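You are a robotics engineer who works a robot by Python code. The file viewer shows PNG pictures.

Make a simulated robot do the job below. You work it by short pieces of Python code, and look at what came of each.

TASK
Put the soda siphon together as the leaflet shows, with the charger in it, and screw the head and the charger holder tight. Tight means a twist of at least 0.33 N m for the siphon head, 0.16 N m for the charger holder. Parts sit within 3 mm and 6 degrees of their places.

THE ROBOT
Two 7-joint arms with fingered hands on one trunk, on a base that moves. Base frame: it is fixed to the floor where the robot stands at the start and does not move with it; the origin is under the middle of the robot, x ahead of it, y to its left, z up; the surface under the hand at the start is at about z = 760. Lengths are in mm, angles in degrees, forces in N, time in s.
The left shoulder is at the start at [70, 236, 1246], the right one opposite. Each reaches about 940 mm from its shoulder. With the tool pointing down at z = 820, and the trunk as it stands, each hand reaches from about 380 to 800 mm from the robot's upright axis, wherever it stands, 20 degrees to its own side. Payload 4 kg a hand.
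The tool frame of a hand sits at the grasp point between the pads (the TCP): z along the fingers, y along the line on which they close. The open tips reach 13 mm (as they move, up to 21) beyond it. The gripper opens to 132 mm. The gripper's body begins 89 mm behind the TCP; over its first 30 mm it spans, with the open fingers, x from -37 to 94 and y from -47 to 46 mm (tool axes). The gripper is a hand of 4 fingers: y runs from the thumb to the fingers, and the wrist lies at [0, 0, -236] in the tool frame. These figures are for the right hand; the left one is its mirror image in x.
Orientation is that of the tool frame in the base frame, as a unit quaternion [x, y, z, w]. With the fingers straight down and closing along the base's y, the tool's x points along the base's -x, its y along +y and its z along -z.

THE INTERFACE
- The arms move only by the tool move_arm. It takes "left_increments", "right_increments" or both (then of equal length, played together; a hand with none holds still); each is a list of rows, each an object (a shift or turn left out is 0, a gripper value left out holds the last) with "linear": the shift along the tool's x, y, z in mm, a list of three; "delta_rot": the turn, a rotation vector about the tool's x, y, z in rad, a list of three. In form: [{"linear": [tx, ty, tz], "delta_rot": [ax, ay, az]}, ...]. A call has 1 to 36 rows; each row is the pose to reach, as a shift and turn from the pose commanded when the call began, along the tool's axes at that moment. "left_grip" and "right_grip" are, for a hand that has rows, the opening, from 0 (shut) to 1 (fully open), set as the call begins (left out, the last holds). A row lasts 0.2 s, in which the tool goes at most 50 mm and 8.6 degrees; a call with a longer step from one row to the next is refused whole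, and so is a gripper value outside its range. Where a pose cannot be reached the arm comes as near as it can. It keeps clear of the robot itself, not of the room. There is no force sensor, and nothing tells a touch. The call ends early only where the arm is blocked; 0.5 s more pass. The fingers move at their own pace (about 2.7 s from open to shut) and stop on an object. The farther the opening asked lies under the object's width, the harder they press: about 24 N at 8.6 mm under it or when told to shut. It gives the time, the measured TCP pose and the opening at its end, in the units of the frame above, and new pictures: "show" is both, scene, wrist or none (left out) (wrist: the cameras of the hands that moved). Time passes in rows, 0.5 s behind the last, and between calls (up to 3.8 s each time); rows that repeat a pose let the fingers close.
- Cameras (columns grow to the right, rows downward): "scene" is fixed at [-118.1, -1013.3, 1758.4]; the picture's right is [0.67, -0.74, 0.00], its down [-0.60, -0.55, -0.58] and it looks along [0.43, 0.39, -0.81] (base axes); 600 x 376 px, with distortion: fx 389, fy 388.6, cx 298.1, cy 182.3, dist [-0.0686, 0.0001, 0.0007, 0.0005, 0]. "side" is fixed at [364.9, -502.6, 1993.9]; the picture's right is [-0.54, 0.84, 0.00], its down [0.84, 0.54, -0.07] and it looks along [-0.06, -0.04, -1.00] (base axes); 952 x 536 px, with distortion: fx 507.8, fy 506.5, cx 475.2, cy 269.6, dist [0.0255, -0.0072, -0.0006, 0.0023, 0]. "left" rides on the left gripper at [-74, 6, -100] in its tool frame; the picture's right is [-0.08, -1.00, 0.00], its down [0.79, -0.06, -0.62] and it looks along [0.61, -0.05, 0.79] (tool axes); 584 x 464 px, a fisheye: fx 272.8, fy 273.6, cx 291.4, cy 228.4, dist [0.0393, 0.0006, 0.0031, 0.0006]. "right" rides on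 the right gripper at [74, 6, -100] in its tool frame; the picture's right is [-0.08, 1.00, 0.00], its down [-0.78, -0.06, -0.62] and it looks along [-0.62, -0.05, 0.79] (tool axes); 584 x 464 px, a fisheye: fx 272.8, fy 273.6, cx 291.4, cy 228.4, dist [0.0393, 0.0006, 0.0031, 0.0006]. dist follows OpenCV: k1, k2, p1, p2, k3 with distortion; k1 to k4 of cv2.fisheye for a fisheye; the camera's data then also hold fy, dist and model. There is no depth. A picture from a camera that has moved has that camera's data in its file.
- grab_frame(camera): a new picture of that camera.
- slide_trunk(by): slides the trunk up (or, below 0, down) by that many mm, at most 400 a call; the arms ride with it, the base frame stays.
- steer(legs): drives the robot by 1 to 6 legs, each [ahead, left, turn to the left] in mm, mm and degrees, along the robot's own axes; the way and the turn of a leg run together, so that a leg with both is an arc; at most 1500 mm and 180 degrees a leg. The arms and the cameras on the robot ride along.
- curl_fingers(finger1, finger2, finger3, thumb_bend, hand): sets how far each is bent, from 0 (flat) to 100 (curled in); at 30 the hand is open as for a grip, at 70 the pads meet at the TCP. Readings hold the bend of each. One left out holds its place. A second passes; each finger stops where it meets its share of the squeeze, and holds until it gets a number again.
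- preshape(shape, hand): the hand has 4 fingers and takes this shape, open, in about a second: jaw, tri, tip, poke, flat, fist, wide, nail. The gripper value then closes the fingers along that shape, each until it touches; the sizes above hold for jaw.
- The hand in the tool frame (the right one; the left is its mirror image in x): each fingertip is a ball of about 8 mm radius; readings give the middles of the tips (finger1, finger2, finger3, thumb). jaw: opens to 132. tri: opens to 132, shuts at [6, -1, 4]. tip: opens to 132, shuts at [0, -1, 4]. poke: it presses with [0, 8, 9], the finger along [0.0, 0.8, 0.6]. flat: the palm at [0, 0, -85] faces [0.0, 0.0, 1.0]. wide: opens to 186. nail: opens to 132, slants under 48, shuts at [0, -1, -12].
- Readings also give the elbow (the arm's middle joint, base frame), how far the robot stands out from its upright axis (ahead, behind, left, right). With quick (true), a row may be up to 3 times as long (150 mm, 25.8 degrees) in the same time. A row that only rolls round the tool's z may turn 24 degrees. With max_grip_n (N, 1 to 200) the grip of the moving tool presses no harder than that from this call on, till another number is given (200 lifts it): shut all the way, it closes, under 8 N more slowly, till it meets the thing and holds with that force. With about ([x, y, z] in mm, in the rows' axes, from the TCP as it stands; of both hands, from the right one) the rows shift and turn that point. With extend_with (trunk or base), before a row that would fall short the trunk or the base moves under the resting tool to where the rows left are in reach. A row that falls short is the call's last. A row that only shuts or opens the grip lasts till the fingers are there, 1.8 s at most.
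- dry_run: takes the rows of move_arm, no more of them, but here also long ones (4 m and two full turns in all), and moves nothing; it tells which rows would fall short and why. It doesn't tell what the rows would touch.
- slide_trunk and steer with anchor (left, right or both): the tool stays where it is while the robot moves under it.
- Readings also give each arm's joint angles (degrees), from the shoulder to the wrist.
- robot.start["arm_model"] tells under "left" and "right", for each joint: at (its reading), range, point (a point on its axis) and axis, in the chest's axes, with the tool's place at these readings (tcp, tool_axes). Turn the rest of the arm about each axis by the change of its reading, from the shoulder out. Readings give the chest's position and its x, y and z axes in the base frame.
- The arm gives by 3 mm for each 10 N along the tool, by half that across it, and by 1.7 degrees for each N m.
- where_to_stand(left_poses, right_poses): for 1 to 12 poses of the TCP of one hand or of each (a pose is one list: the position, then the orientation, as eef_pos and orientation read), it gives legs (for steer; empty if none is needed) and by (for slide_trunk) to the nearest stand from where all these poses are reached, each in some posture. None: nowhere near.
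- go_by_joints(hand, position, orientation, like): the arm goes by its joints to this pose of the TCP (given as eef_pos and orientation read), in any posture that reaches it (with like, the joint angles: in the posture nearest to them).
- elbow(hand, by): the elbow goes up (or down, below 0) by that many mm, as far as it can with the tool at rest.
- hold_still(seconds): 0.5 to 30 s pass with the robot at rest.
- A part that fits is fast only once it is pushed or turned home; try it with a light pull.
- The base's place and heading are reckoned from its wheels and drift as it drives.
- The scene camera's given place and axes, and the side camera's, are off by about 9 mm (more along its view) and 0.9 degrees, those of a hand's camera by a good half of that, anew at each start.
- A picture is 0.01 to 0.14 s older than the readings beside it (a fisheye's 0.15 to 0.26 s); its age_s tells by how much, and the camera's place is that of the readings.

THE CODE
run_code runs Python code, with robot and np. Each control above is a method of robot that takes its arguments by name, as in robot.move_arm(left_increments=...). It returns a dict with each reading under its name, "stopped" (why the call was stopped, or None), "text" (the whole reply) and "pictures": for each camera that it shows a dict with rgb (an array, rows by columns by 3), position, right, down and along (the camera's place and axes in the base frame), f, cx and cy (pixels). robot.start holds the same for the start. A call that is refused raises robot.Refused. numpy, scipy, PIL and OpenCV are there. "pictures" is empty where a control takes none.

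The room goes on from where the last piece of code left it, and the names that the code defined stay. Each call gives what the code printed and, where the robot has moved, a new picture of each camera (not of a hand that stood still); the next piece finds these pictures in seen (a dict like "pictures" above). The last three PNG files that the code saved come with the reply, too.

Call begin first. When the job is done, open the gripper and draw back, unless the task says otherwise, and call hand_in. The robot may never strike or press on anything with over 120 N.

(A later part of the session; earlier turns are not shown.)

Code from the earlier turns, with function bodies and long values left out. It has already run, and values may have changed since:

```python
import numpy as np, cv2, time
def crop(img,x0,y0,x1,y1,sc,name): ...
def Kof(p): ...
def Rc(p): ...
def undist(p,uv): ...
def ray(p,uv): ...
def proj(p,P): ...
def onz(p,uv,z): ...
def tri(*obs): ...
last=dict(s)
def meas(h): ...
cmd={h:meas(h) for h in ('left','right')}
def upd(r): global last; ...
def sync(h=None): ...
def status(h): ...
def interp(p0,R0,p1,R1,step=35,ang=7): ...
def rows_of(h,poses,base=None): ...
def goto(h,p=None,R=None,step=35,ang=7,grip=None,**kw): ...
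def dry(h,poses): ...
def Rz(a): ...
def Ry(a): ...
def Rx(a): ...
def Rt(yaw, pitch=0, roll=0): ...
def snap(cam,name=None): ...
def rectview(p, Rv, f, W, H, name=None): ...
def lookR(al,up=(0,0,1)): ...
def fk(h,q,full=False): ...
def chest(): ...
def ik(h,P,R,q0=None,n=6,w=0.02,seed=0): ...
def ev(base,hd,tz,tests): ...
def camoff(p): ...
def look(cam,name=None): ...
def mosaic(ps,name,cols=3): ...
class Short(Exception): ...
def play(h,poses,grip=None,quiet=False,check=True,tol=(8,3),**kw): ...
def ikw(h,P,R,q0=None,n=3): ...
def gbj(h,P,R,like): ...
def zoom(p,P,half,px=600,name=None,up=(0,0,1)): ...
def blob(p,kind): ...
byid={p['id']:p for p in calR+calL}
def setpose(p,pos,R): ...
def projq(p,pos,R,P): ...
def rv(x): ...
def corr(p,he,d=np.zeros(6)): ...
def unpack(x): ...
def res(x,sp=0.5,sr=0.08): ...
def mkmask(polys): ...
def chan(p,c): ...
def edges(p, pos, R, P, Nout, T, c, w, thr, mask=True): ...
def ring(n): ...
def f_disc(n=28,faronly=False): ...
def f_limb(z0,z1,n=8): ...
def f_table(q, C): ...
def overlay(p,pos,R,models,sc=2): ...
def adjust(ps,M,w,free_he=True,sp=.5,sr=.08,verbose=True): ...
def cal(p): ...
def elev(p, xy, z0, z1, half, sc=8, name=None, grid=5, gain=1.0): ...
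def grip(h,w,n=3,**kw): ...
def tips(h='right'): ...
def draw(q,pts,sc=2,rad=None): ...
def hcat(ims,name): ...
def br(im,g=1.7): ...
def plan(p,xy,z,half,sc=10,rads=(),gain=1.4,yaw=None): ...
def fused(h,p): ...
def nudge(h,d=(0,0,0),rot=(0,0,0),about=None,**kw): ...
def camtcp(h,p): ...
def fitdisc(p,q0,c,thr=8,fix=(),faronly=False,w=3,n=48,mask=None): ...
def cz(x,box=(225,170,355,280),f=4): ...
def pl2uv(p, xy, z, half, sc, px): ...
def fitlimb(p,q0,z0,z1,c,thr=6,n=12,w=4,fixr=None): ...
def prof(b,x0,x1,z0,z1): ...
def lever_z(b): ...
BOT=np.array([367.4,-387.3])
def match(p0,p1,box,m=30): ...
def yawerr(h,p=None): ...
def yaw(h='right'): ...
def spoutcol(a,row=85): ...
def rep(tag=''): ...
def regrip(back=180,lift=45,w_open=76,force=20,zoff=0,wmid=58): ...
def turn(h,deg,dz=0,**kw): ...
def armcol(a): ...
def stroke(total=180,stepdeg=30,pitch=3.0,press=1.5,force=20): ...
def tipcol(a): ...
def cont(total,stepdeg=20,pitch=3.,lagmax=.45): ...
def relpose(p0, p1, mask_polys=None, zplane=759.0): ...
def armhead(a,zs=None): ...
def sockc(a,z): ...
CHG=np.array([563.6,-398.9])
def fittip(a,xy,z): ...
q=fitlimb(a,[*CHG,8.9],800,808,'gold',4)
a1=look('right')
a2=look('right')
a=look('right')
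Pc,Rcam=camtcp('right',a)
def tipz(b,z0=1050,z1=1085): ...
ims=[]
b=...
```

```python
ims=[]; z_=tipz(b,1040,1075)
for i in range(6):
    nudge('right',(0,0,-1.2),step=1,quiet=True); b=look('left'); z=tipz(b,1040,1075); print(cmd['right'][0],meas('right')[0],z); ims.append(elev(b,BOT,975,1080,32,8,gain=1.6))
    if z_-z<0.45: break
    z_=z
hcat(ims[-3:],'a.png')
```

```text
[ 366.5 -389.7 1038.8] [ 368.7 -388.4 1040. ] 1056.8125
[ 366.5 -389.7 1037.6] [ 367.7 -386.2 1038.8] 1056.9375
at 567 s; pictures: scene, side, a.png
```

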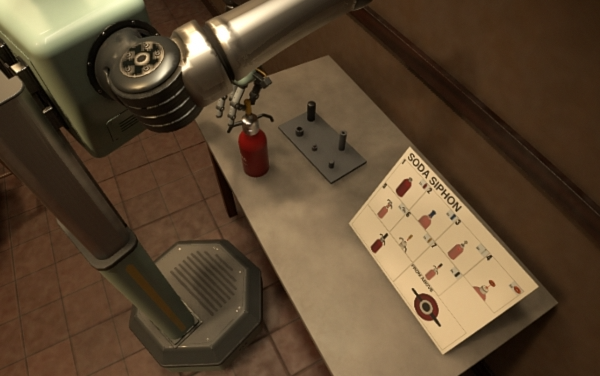

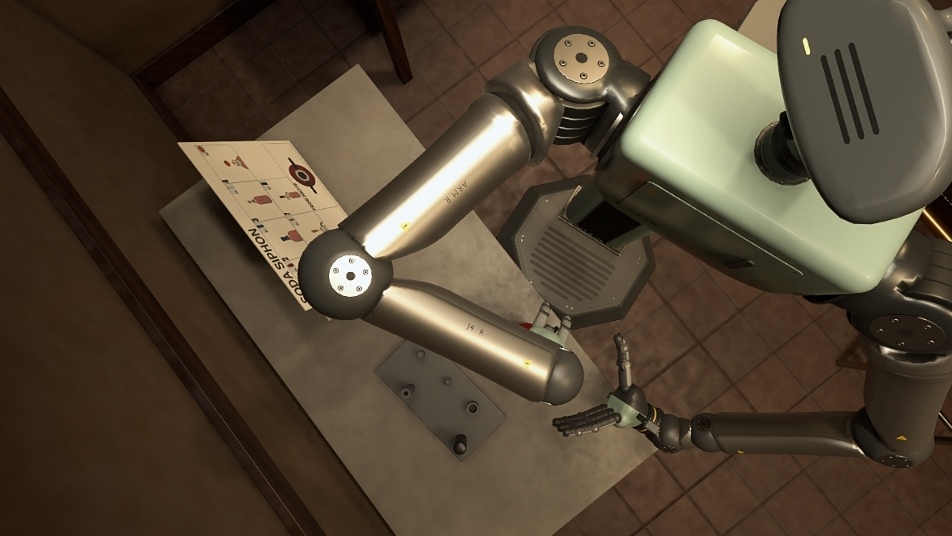

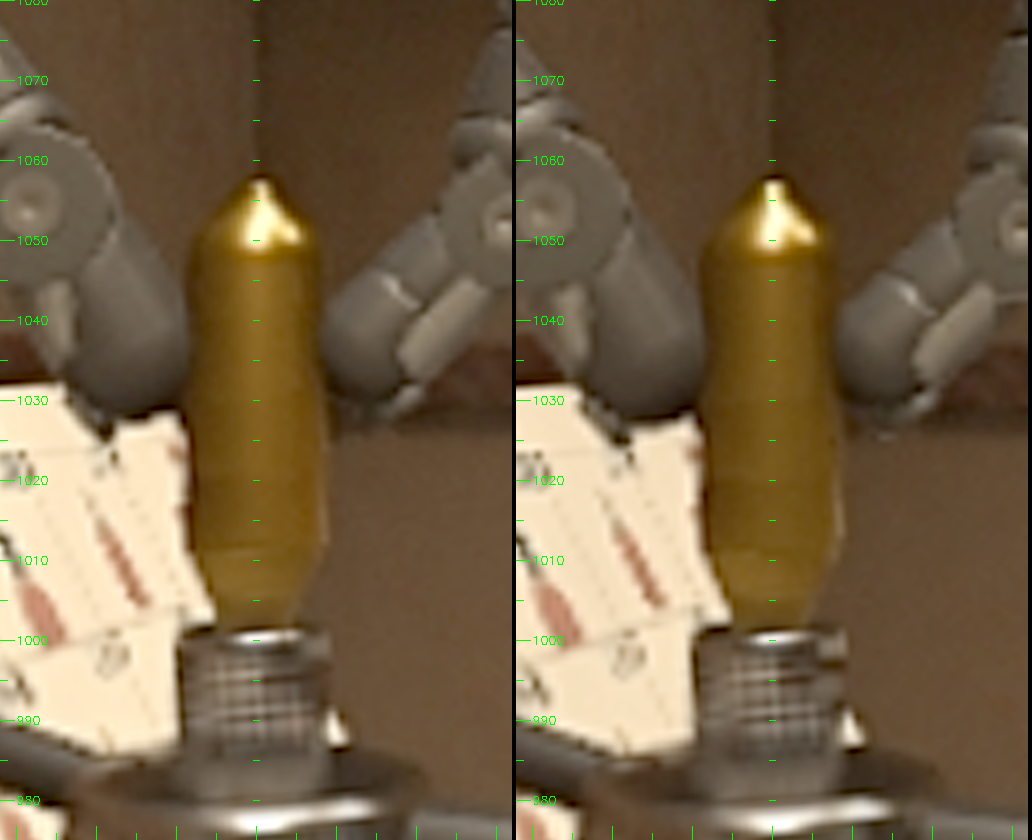

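```python
nudge('right',(0,0,1.0),step=1,quiet=True)
grip('right',21,n=2); b1=look('left')
grip('right',44,n=1)
nudge('right',(0,0,45),step=8)
a=look('right'); b=look('left'); print(tipz(b,1040,1075),camtcp('right',a)[0])
hcat([elev(b1,BOT,975,1080,25,8,gain=1.6),elev(b,BOT,975,1080,25,8,gain=1.6),plan(a,BOT,1000.7,20,12,(9.2,),gain=1.8),plan(a,BOT,1057,20,12,(2.4,),gain=1.8)],'a.png')
```

```text
right grip 21 -> 20.5 tip [6.0, 64.0, 9.0, 63.0] [[22.8, 97.3, -8.4], [0.0, 17.3, 5.2], [-23.0, 95.0, -7.5], [-0.7, -20.2, 3.4]]
right grip 44 -> 44.0 tip [2.0, 57.0, 1.0, 57.0] [[23.5, 100.9, -10.8], [-0.3, 30.2, 5.1], [-22.8, 101.7, -12.2], [-0.1, -32.3, 3.2]]
right t 571.4 pos [ 366.9 -389.6 1083.9] err [0.4 0.1 0.3] rerr [ 0.15  0.24 -0.33] w 43.9 J [107.9, 20.4, -108.1, 126.4, -69.8, 9.5, 15.1] stopped None
1057.0625 [ 368.57 -387.37 1084.63]
at 572 s; pictures: scene, right, side, a.png
```

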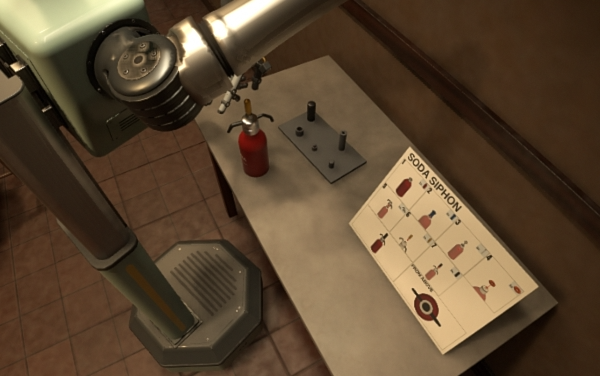

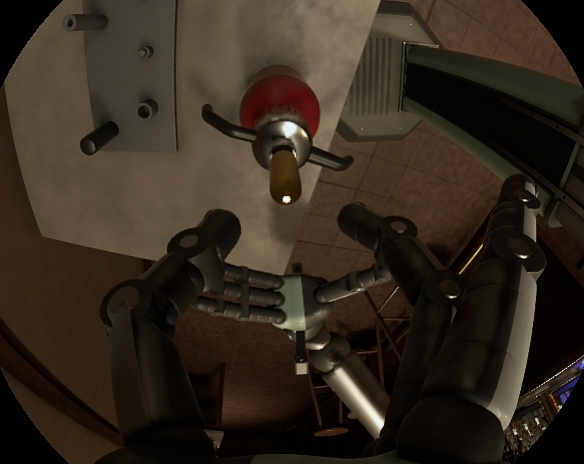

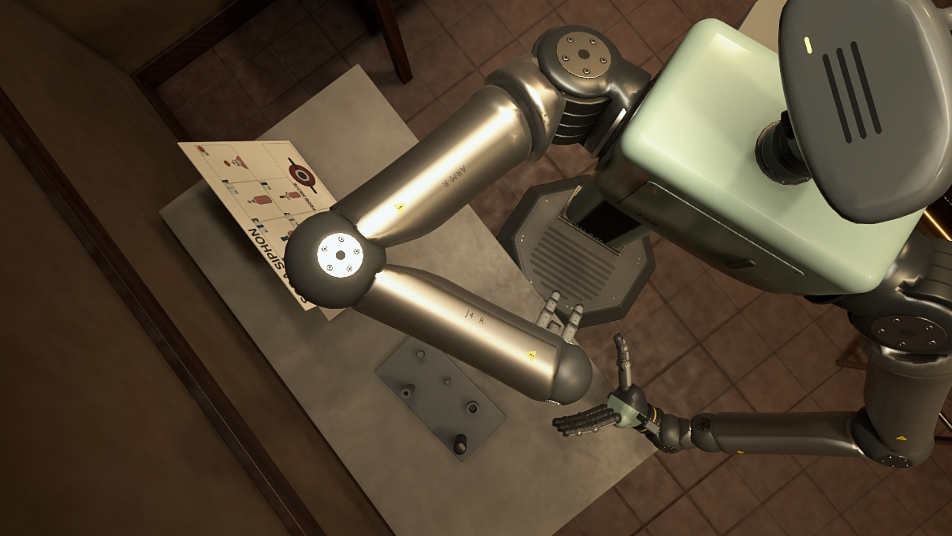

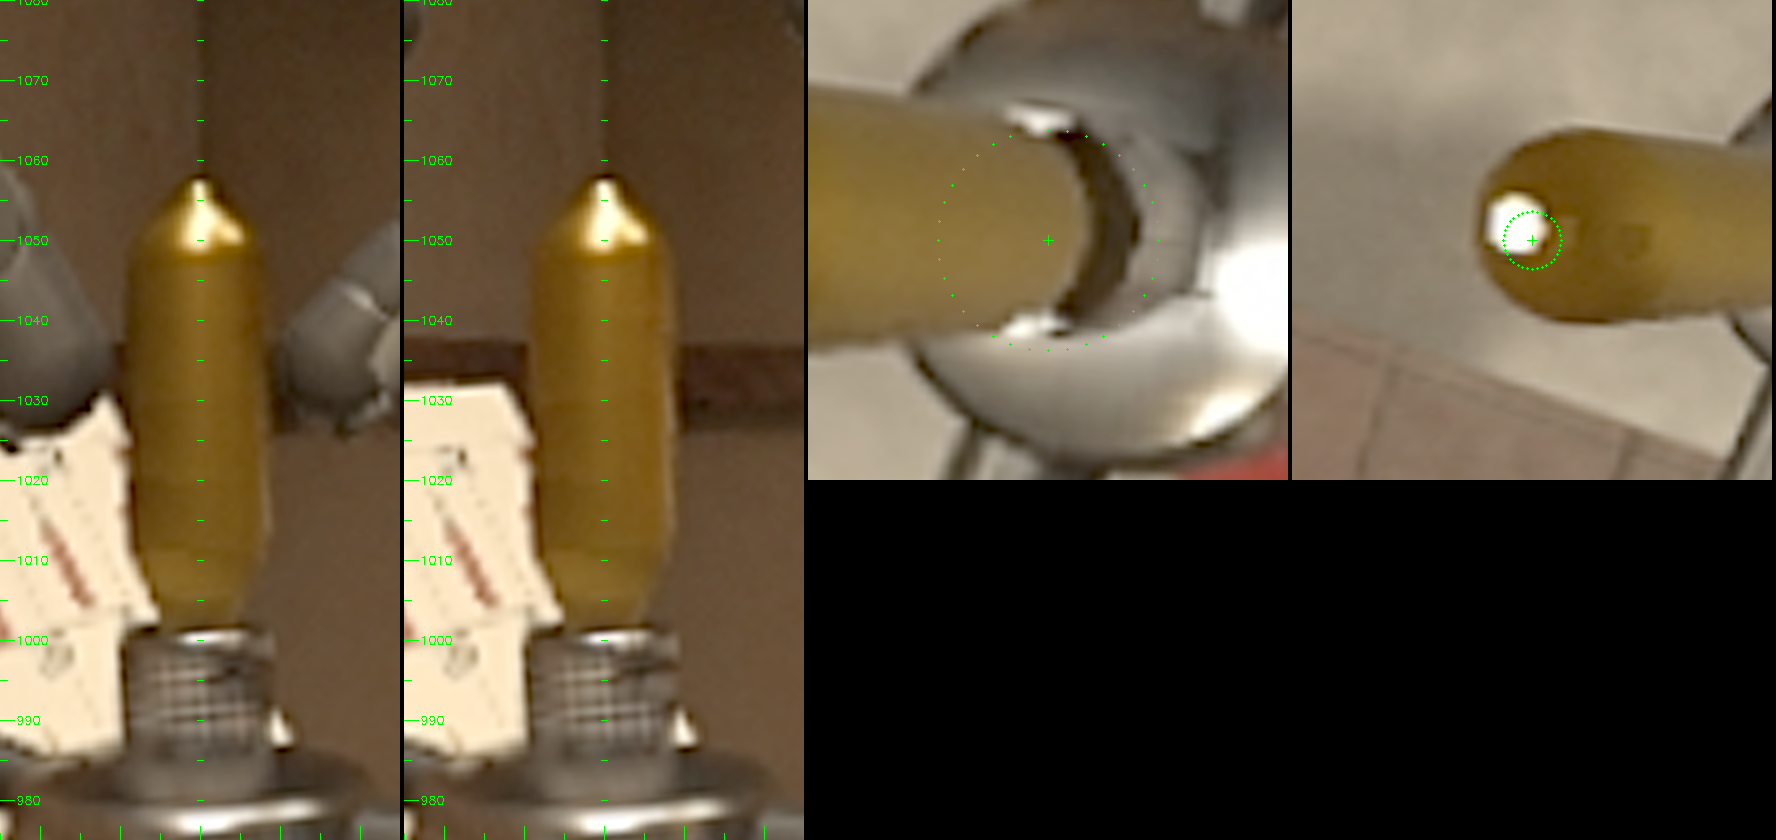

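```python
HO=np.array([644.7,-380.5]); RO=Rt(70)@Rx(-2.5)
nudge('right',(0,0,20),step=10)
goto('right',[500,-400,1100],Rt(80)@Rx(-2.5))
goto('right',[HO[0]-2,HO[1]-1,1000],RO)
grip('right',48,n=1)
goto('right',[HO[0]-2,HO[1]-1,868],RO,step=25)
a=look('right'); Pc,Rcam=camtcp('right',a); print(fused('right',a)[0],Pc)
print(fitlimb(a,[*HO,14.2],790,825,'dark',3))
hcat([plan(a,HO,844,30,10,(14.2,),gain=2),plan(a,HO,770,30,10,(14.2,),gain=2),elev(byid[20],HO,750,870,25,7,gain=2)],'a.png')
```

```text
right t 573.3 pos [ 368.2 -389.5 1103.2] err [ 1.7  0.2 -0.4] rerr [ 0.07 -0.   -0.25] w 43.9 J [109.9, 21.1, -106.3, 126.9, -70.9, 12.3, 15.4] stopped None
right t 574.6 pos [ 501.9 -399.  1100.3] err [1.9 1.  0.3] rerr [ 0.04  0.18 -0.07] w 44.1 J [108.6, 19.1, -111.4, 100.7, -71.9, 17.0, 1.0] stopped None
right t 576.3 pos [ 645.2 -380.7 1003.6] err [2.5 0.8 3.6] rerr [ 0.01 -0.2  -0.21] w 44.1 J [95.0, -0.5, -123.5, 51.7, -65.9, 26.3, -13.6] stopped None
right grip 48 -> 46.9 tip [2.0, 56.0, 1.0, 56.0] [[23.5, 100.9, -10.8], [0.5, 31.1, 5.0], [-22.6, 102.6, -11.7], [-0.2, -32.9, 2.7]]
right t 579.3 pos [ 643.  -379.7  870.3] err [0.3 1.8 2.3] rerr [-0.01 -0.36 -0.21] w 47.4 J [78.0, -9.9, -133.8, 29.0, -56.3, 30.1, -17.3] stopped None
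[ 643.2  -379.49  870.46] [ 643.49 -378.97  870.62]
(array([ 644.41, -380.37,   14.42]), 24, 0.12)
at 580 s; pictures: scene, right, side, a.png
```

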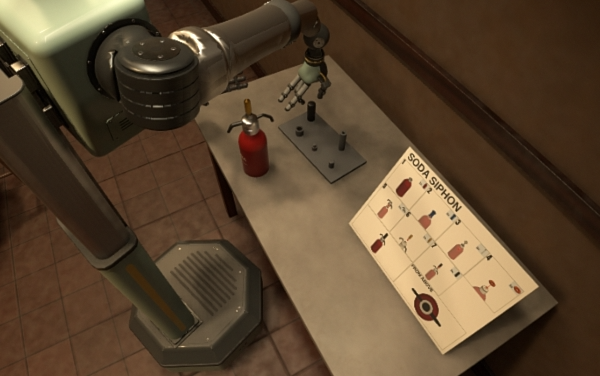

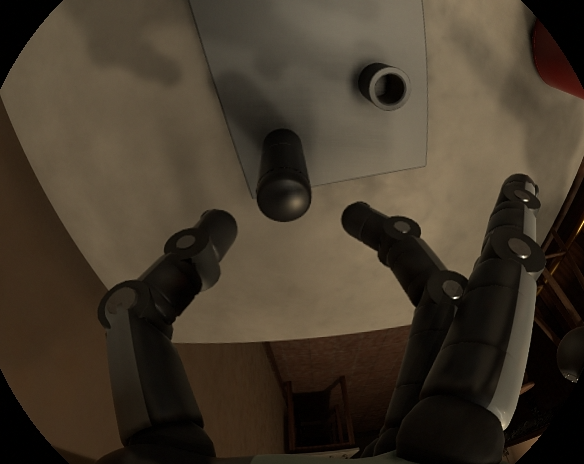

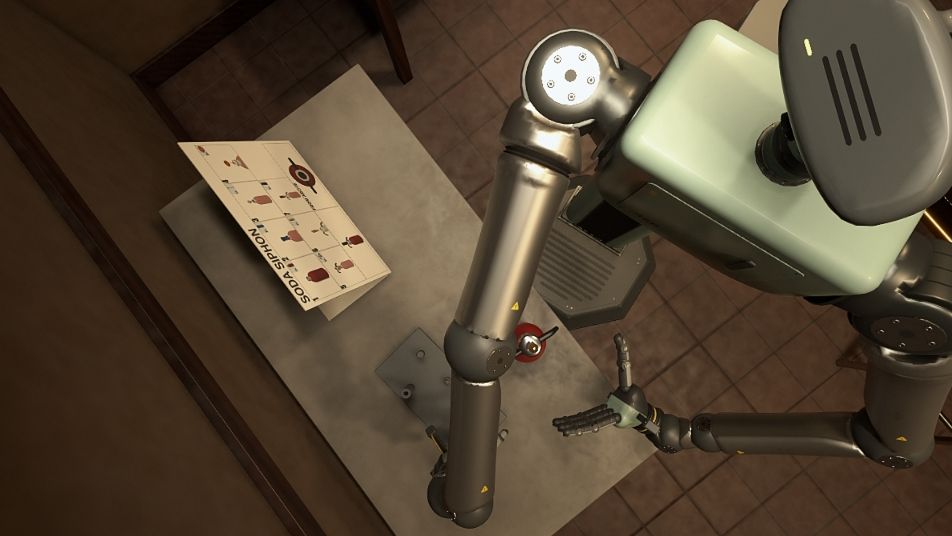

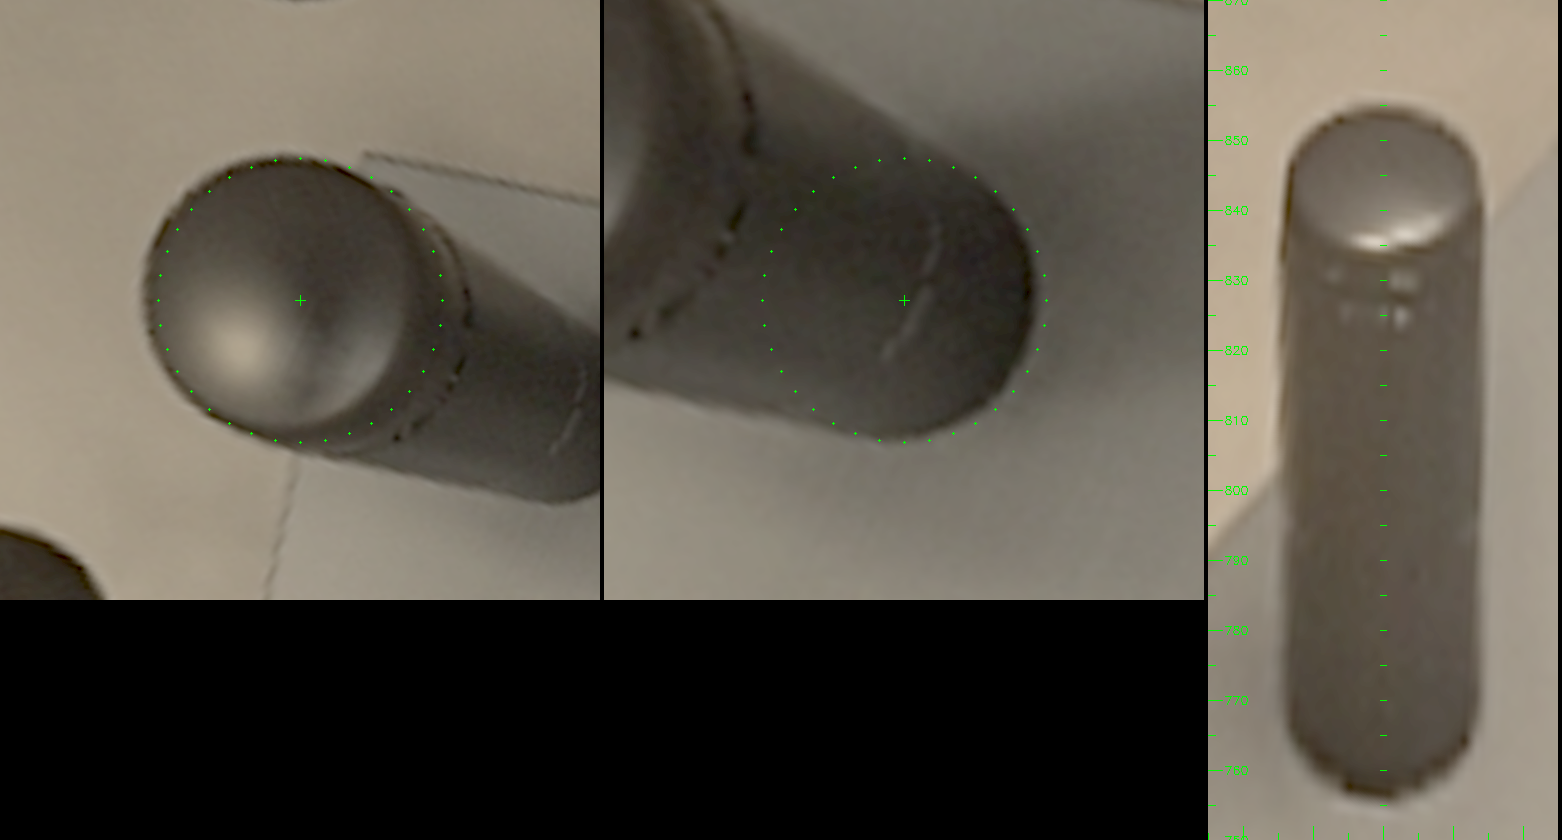

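```python
nudge('right',(1.7,-0.7,-39),step=8); print(last['right_elbow'])
grip('right',35,n=1)
a=look('right'); Pc,Rcam=camtcp('right',a); print(fused('right',a)[0],Pc)
q=fitlimb(a,[*HO,14.2],775,800,'dark',3); print(q)
hcat([plan(a,HO,845,30,10,(14.2,),gain=2),plan(a,HO,770,30,10,(14.2,),gain=2),plan(a,HO,827,36,8,(14.2,),gain=2)],'a.png')
```

```text
Traceback (most recent call last):
  File "code83", line 2, in <module>
    nudge('right',(1.7,-0.7,-39),step=8); print(last['right_elbow'])
    ~~~~~^^^^^^^^^^^^^^^^^^^^^^^^^^^^^^^
  File "code28", line 4, in nudge
    return goto(h,A+Q@(P-A)+np.array(d,float),Q@R,**kw)
  File "code3", line 36, in goto
    return play(h,interp(p0,R0,p,R,step,ang),grip,**kw)
  File "code10", line 10, in play
    if 'every row is in reach' not in d['text']: raise Short(d['text'])
                                                 ^^^^^^^^^^^^^^^^^^^^^^
Short: right hand would fall short: row 4, 5 (row 4: joint 3 at its end (1 is at the shoulder); short by 5.0 mm and 0.0 degrees; another posture of the arm reaches the last pose; with extend_with the robot looks for a place from which the rows are in reach)
right fingertips at the last pose, as now bent (base frame): [[544.0, -369.0, 845.0], [617.0, -371.0, 827.0], [558.0, -325.0, 847.0], [677.0, -393.0, 826.0]]
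at 580 s; pictures: scene, side
```

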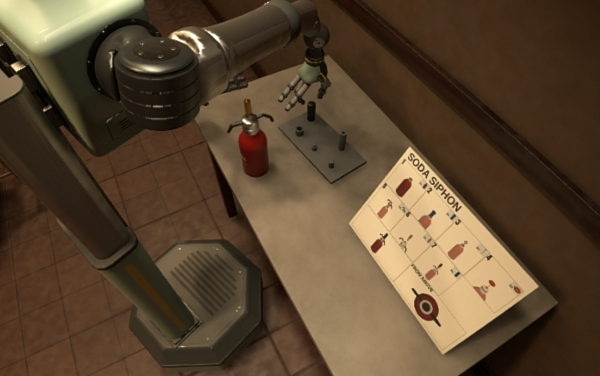

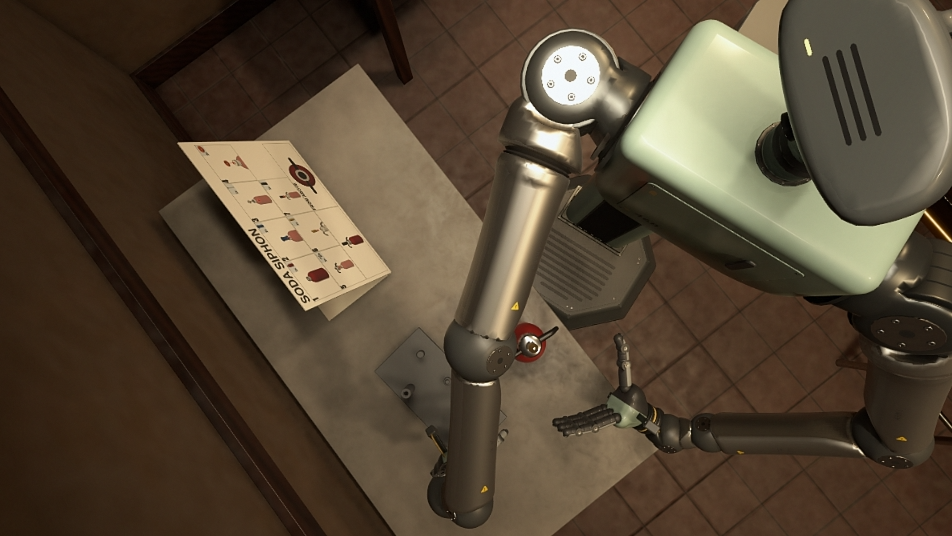

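```python
print(last['right_elbow'])
keep=dict(cmd)
r=upd(robot.slide_trunk(by=-55,anchor='both')); print(r['stopped'],last['chest position'],last['right_elbow']); status('right'); status('left')
nudge('right',(1.7,-0.7,-12),step=6)
a=look('right'); Pc,Rcam=camtcp('right',a); print(fused('right',a)[0],Pc,last['right_elbow'])
hcat([plan(a,HO,845,30,10,(14.2,),gain=2),plan(a,HO,770,30,10,(14.2,),gain=2)],'a.png')
```

```text
[396.3, -485.0, 1301.5]
None [5.0, -331.8, 1339.1] [411.8, -519.4, 1300.3]
right t 581.4 pos [ 641.9 -380.3  870.2] err [-0.8  1.2  2.2] rerr [-0.02 -0.36 -0.37] w 47.4 J [86.5, -4.0, -127.9, 43.5, -59.9, 25.6, -14.4] stopped None
left t 581.4 pos [ 364.8 -266.1  996.2] err [-2.2  3.9  1.2] rerr [ 0.08  0.09 -0.13] w 184.4 J [22.2, 53.8, -74.5, 96.7, 5.4, 64.5, 130.6] stopped None
right t 582.3 pos [ 644.  -380.4  858.3] err [-0.4  1.8  2.3] rerr [-0.08 -0.26 -0.2 ] w 47.4 J [84.7, -5.4, -129.3, 40.2, -59.1, 26.7, -15.2] stopped None
[ 643.9  -380.38  858.16] [ 643.99 -380.57  857.82] [412.7, -511.3, 1290.0]
at 583 s; pictures: scene, right, side, a.png
```

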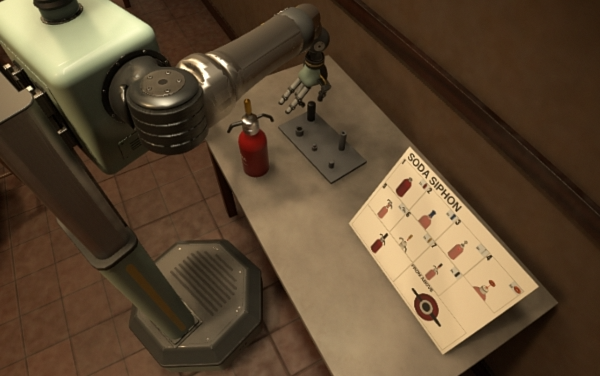

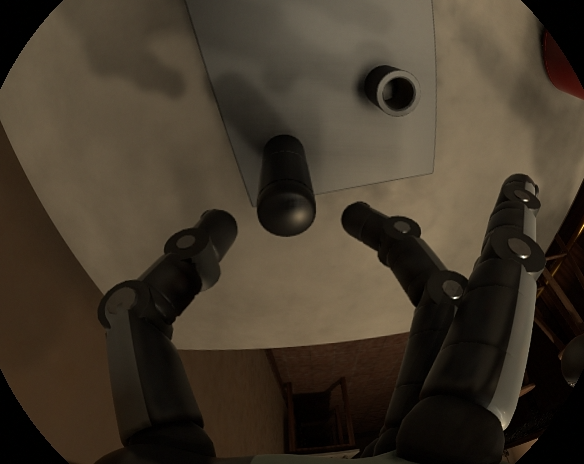

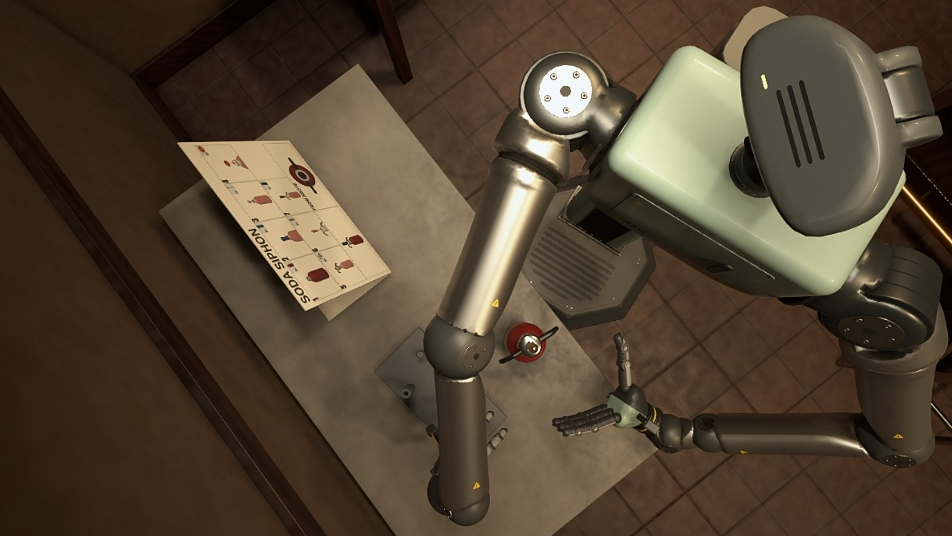

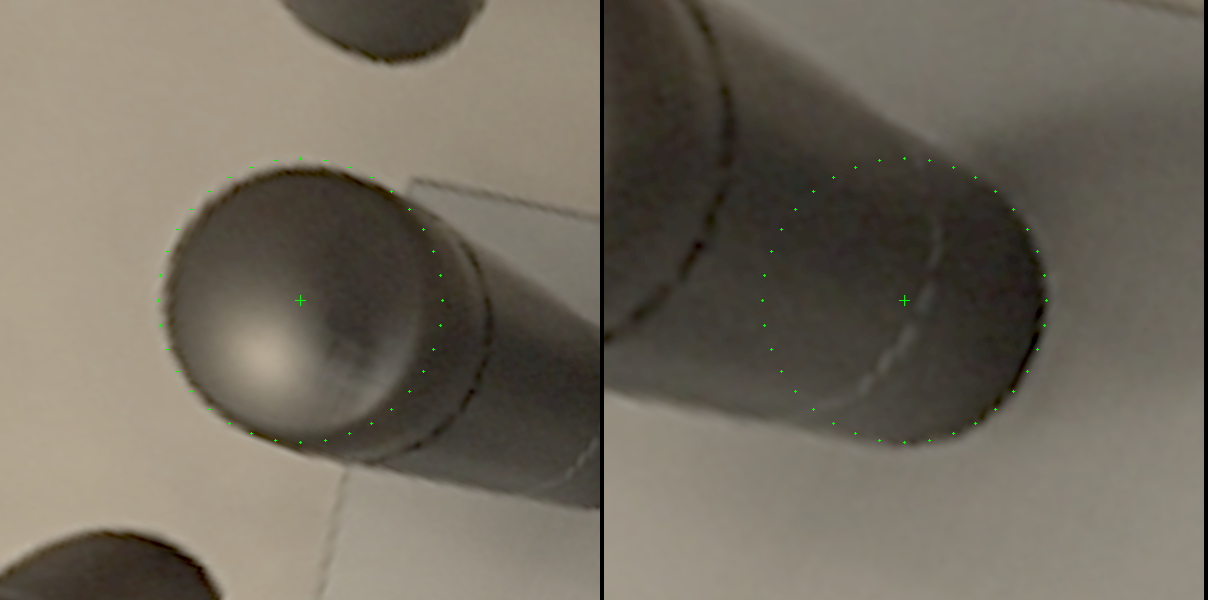

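```python
nudge('right',(1.0,-0.2,-27),step=7)
grip('right',35,n=1)
a0=look('right'); Pc,Rcam=camtcp('right',a0); print(fused('right',a0)[0],Pc); print(fitlimb(a0,[*HO,14.2],775,800,'dark',3))
grip('right',0,n=6,max_grip_n=7)
a1=look('right'); z_grip=fused('right',a1)[0][2]; print(z_grip)
nudge('right',(0,0,45),step=6)
a2=look('right'); print(last['right_width'])
hcat([cz(x,(215,130,365,300),3) for x in(a0,a1,a2)]+[plan(a0,HO,770,25,10,(14.2,),gain=2)],'a.png')
```

```text
right t 584.1 pos [ 645.  -380.4  831.1] err [-0.4  2.   2.1] rerr [ 0.01 -0.2  -0.21] w 47.4 J [80.6, -8.4, -132.9, 32.9, -56.9, 29.6, -16.3] stopped None
right grip 35 -> 35.8 tip [4.0, 60.0, 2.0, 59.0] [[23.3, 99.8, -9.0], [0.0, 25.3, 5.5], [-23.1, 101.2, -12.4], [-0.3, -27.3, 2.6]]
[ 645.52 -380.63  831.43] [ 645.93 -380.55  831.56]
(array([ 644.45, -380.4 ,   14.47]), 24, 0.14)
right grip 0 -> 25.0 tip [22.0, 63.0, 22.0, 62.0] [[22.9, 82.4, 2.4], [-0.6, 19.8, 4.7], [-23.7, 82.1, 2.4], [1.0, -22.0, 3.2]]
831.3330065746519
right t 590.7 pos [ 645.  -380.8  877.3] err [-0.4  1.6  3.3] rerr [-0.01 -0.36 -0.21] w 25.0 J [86.6, -4.4, -127.8, 42.2, -60.6, 26.4, -15.3] stopped None
25.0
at 591 s; pictures: scene, right, side, a.png
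```

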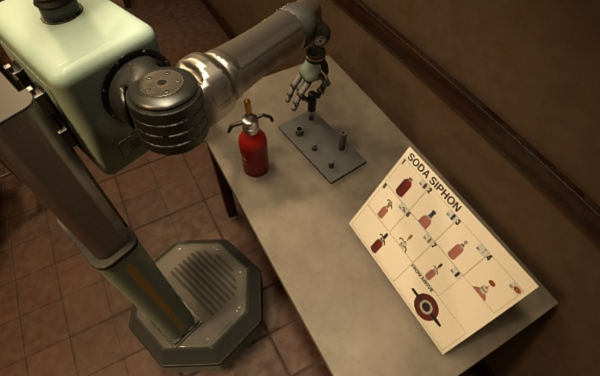

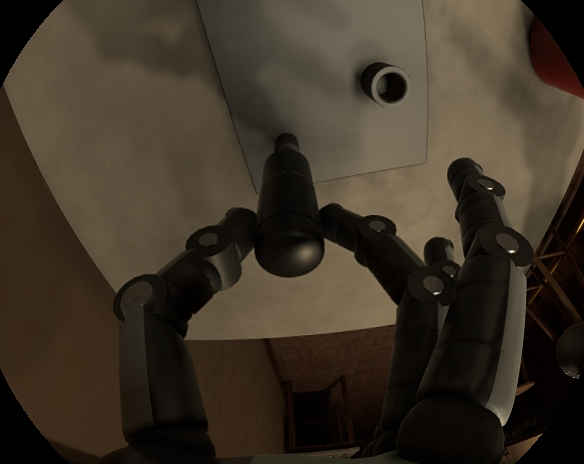

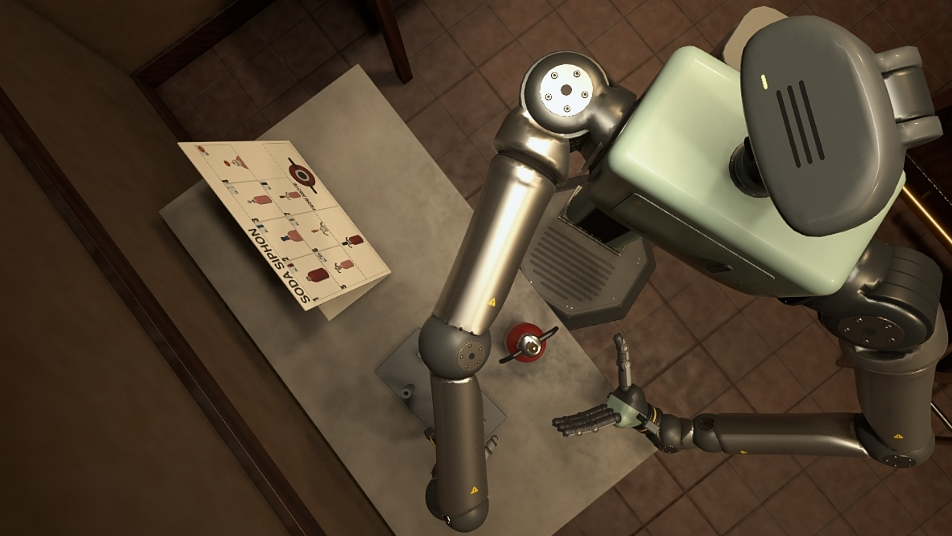

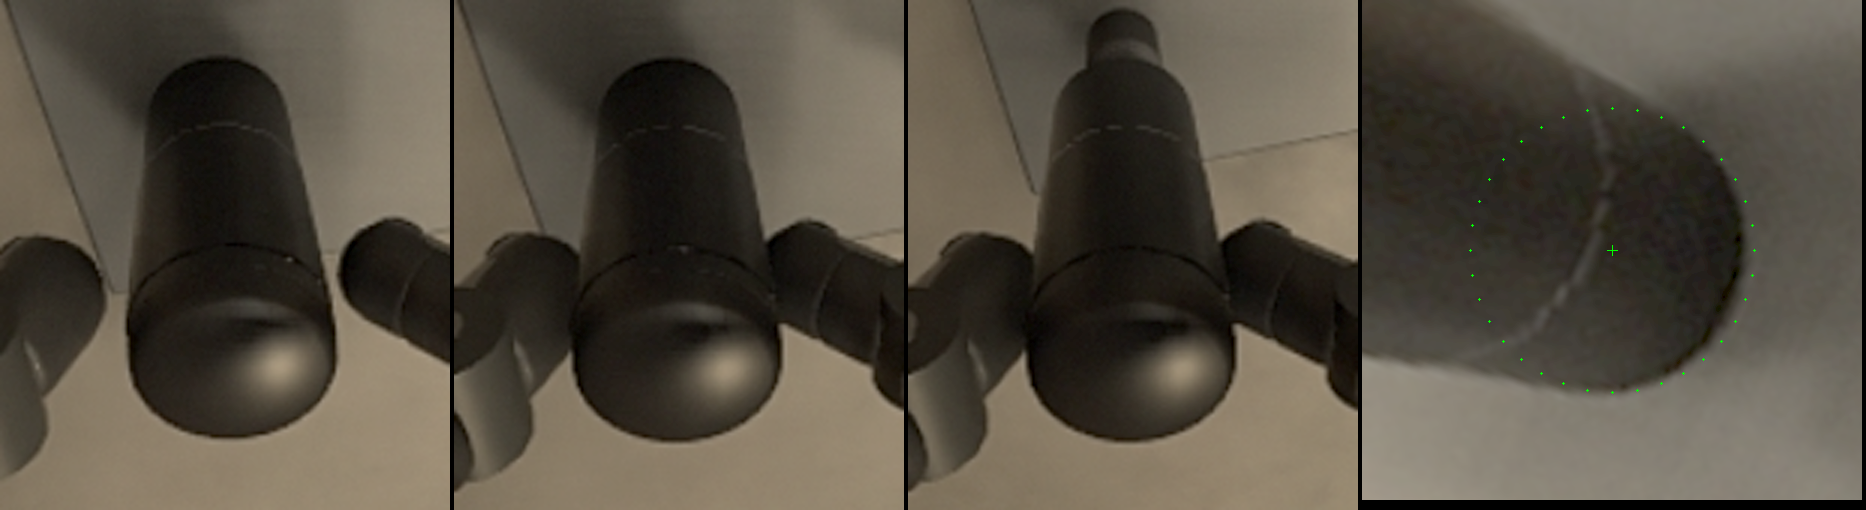

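```python
goto('right',[620,-390,1040],RO,step=25)
r=upd(robot.slide_trunk(by=95,anchor='left')); print(r['stopped'],last['chest position']); sync('right'); status('left')
goto('right',[BOT[0]-1,BOT[1]-2,1140],Rt(90)@Rx(-2.5),step=22)
nudge('right',(0,0,-12),step=6)
a=look('right'); b=look('left'); Pc,Rcam=camtcp('right',a); print(fused('right',a)[0],Pc,last['right_width'])
hcat([elev(b,BOT,980,1155,30,6,gain=1.9),elev(a,BOT,980,1170,30,5,gain=2)],'a.png')
```

```text
right t 593.1 pos [ 620.4 -389.4 1041.9] err [0.4 0.6 1.9] rerr [-0.01 -0.36 -0.21] w 25.0 J [104.7, 6.9, -115.9, 66.5, -73.6, 24.9, -9.9] stopped None
None [5.8, -332.0, 1433.1]
left t 595.2 pos [ 364.  -266.2  995.4] err [-3.   3.8  0.4] rerr [-0.15  0.09 -0.13] w 184.4 J [21.6, 42.8, -78.6, 75.7, 5.6, 75.1, 125.9] stopped None
right t 598.7 pos [ 364.1 -388.8 1141.5] err [-2.3  0.5  1.5] rerr [ 0.08  0.17 -0.16] w 24.9 J [110.7, 20.4, -107.3, 127.8, -69.6, 11.8, 16.5] stopped None
right t 599.6 pos [ 365.9 -387.1 1128.5] err [-0.5  2.2  0.5] rerr [ 0.08  0.17 -0.16] w 24.9 J [110.2, 19.8, -109.1, 127.3, -68.3, 10.4, 16.3] stopped None
[ 365.16 -387.38 1128.9 ] [ 364.73 -387.66 1129.4 ] 24.9
at 601 s; pictures: scene, right, side, a.png
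```

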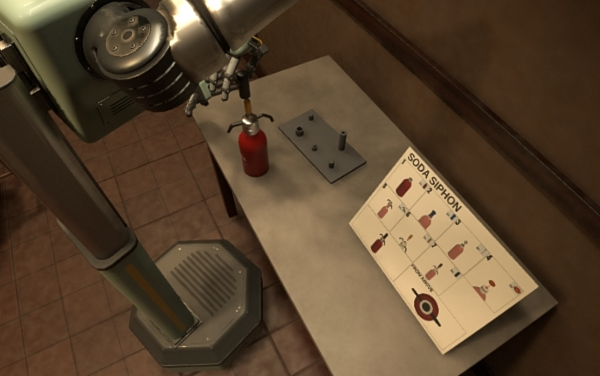

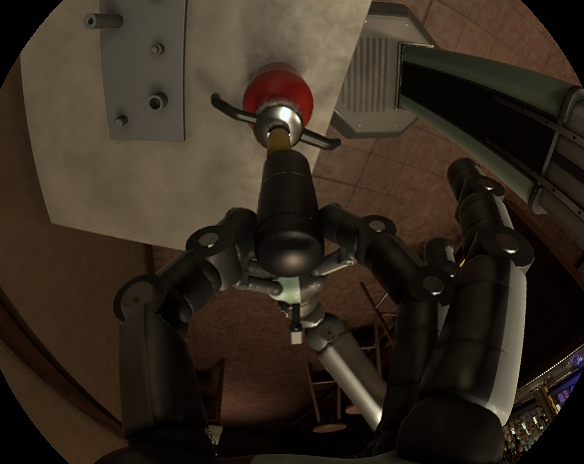

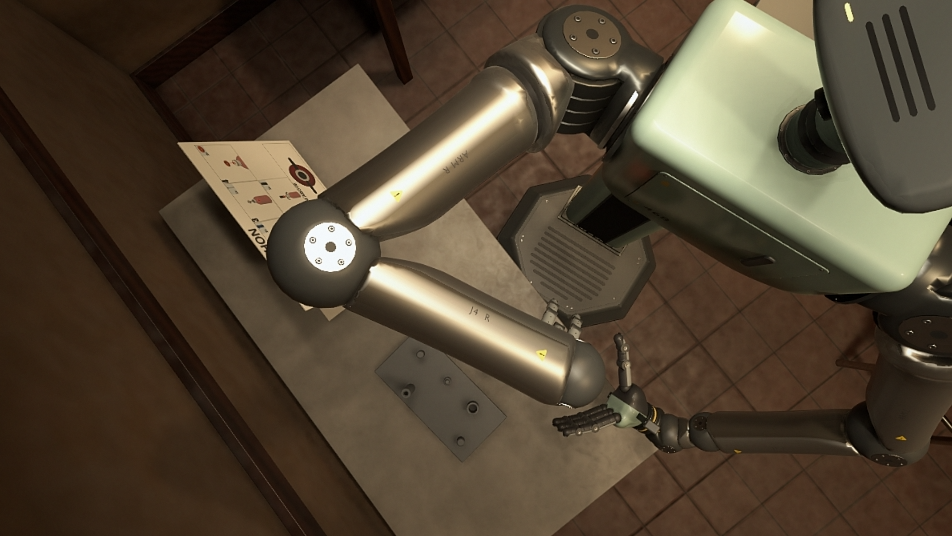

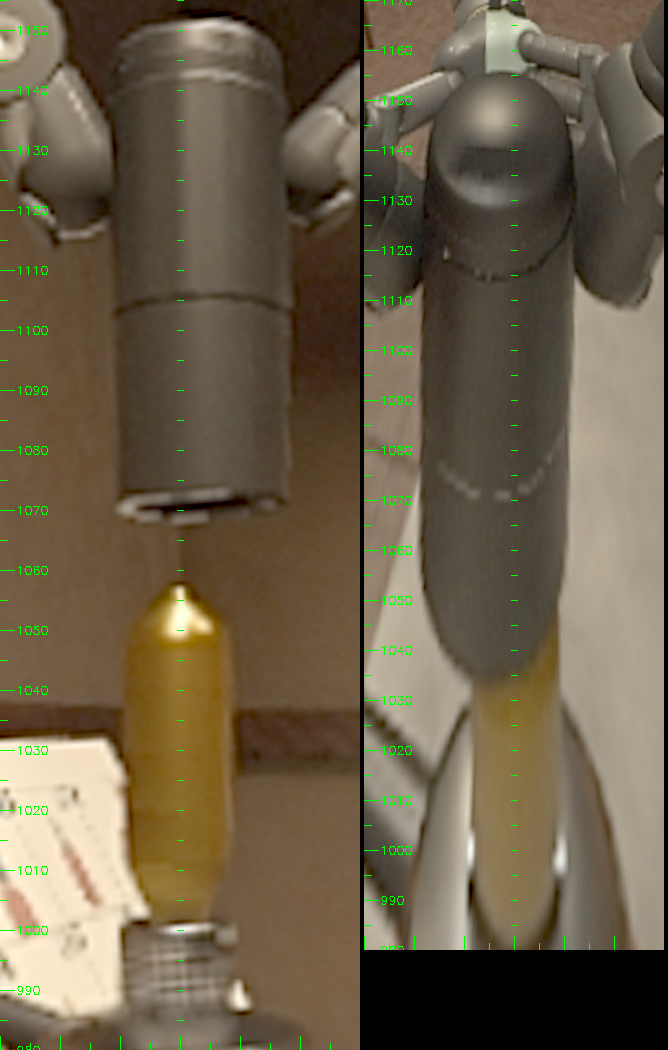

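```python
nudge('right',(4.0,0,0),(0,-1.1,0),about=(363,-387,1070),step=2)
turn('right',90,ang=7)
a=look('right'); b=look('left'); Pc,Rcam=camtcp('right',a); print(fused('right',a)[0],Pc,last['right_width'])
hcat([elev(b,BOT,980,1155,30,6,gain=1.9),elev(a,BOT,980,1170,30,5,gain=2)],'a.png')
```

```text
right t 601.3 pos [ 368.6 -387.8 1128.2] err [-0.69  1.5   0.15] rerr [-0.16  0.22 -0.16] w 24.9 J [110.3, 19.6, -109.3, 127.5, -68.4, 9.4, 16.5] stopped None
right t 604.5 pos [ 368.9 -387.8 1128.5] err [-0.39  1.5   0.45] rerr [-0.09 -0.   -0.23] w 25.5 J [115.2, 16.4, -113.7, 128.3, -64.1, 9.9, -70.7] stopped None
[ 368.11 -388.7  1128.74] [ 367.21 -389.4  1129.09] 25.5
at 606 s; pictures: scene, right, side, a.png
```

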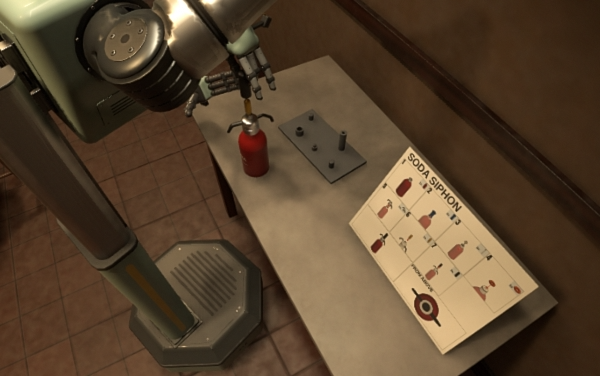

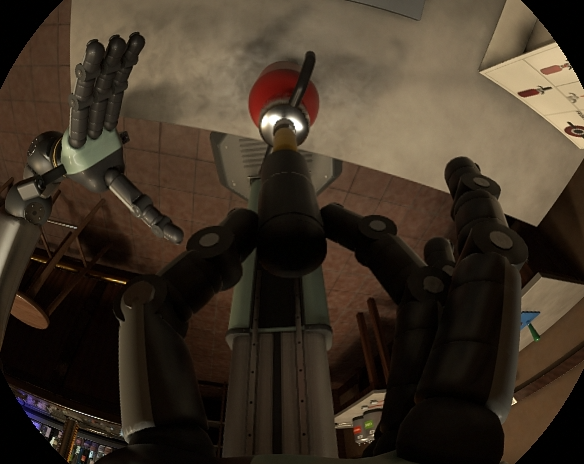

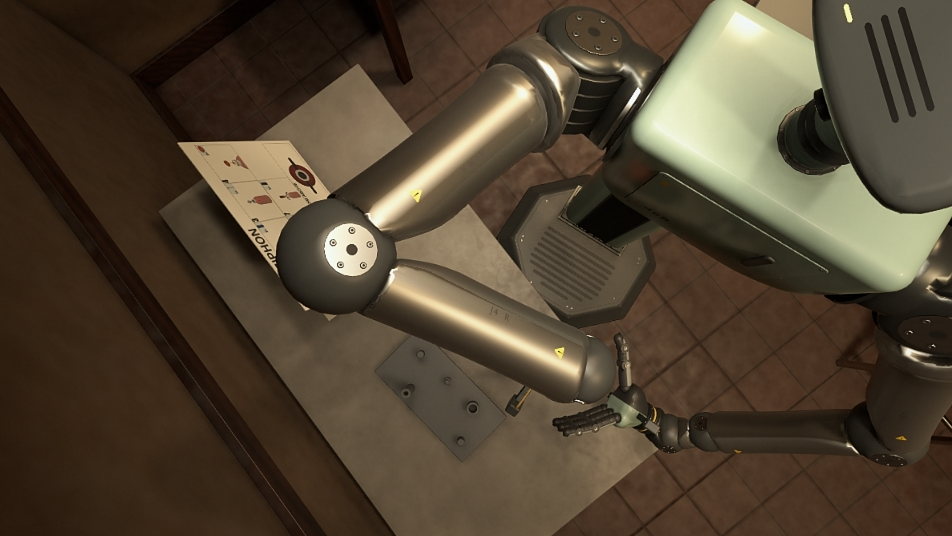

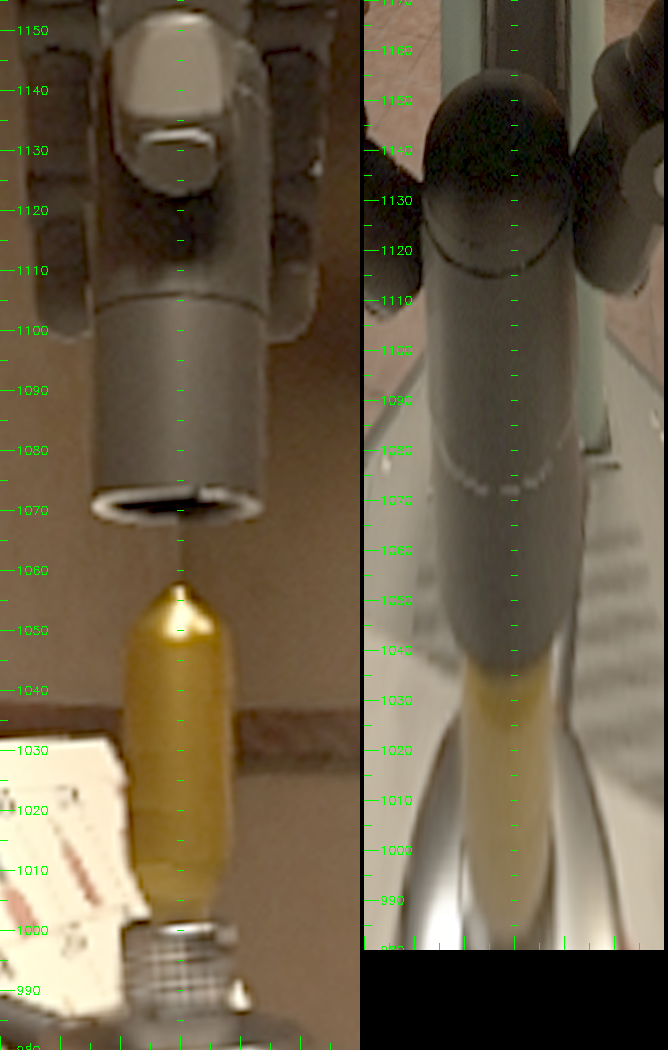

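```python
nudge('right',(0,-0.5,-6),(-1.8,0,0),about=(367.4,-388,1070),step=3)
nudge('right',(0,0,-22),step=4)
b0=look('left'); a0=look('right')
hcat([elev(b0,BOT,980,1135,30,6,gain=1.9),elev(a0,BOT,960,1140,30,5,gain=2)],'a.png')
```

```text
right t 606.5 pos [ 368.5 -386.7 1122.9] err [-0.79  1.28  0.83] rerr [-0.01  0.    0.  ] w 25.5 J [114.6, 14.1, -114.2, 126.9, -64.8, 9.8, -70.3] stopped None
right t 608.2 pos [ 369.4 -387.2 1100.9] err [0.11 0.78 0.83] rerr [-0.01 -0.11  0.  ] w 26.1 J [112.0, 13.3, -116.1, 126.2, -64.1, 6.6, -70.7] stopped None
at 609 s; pictures: scene, right, side, a.png
```

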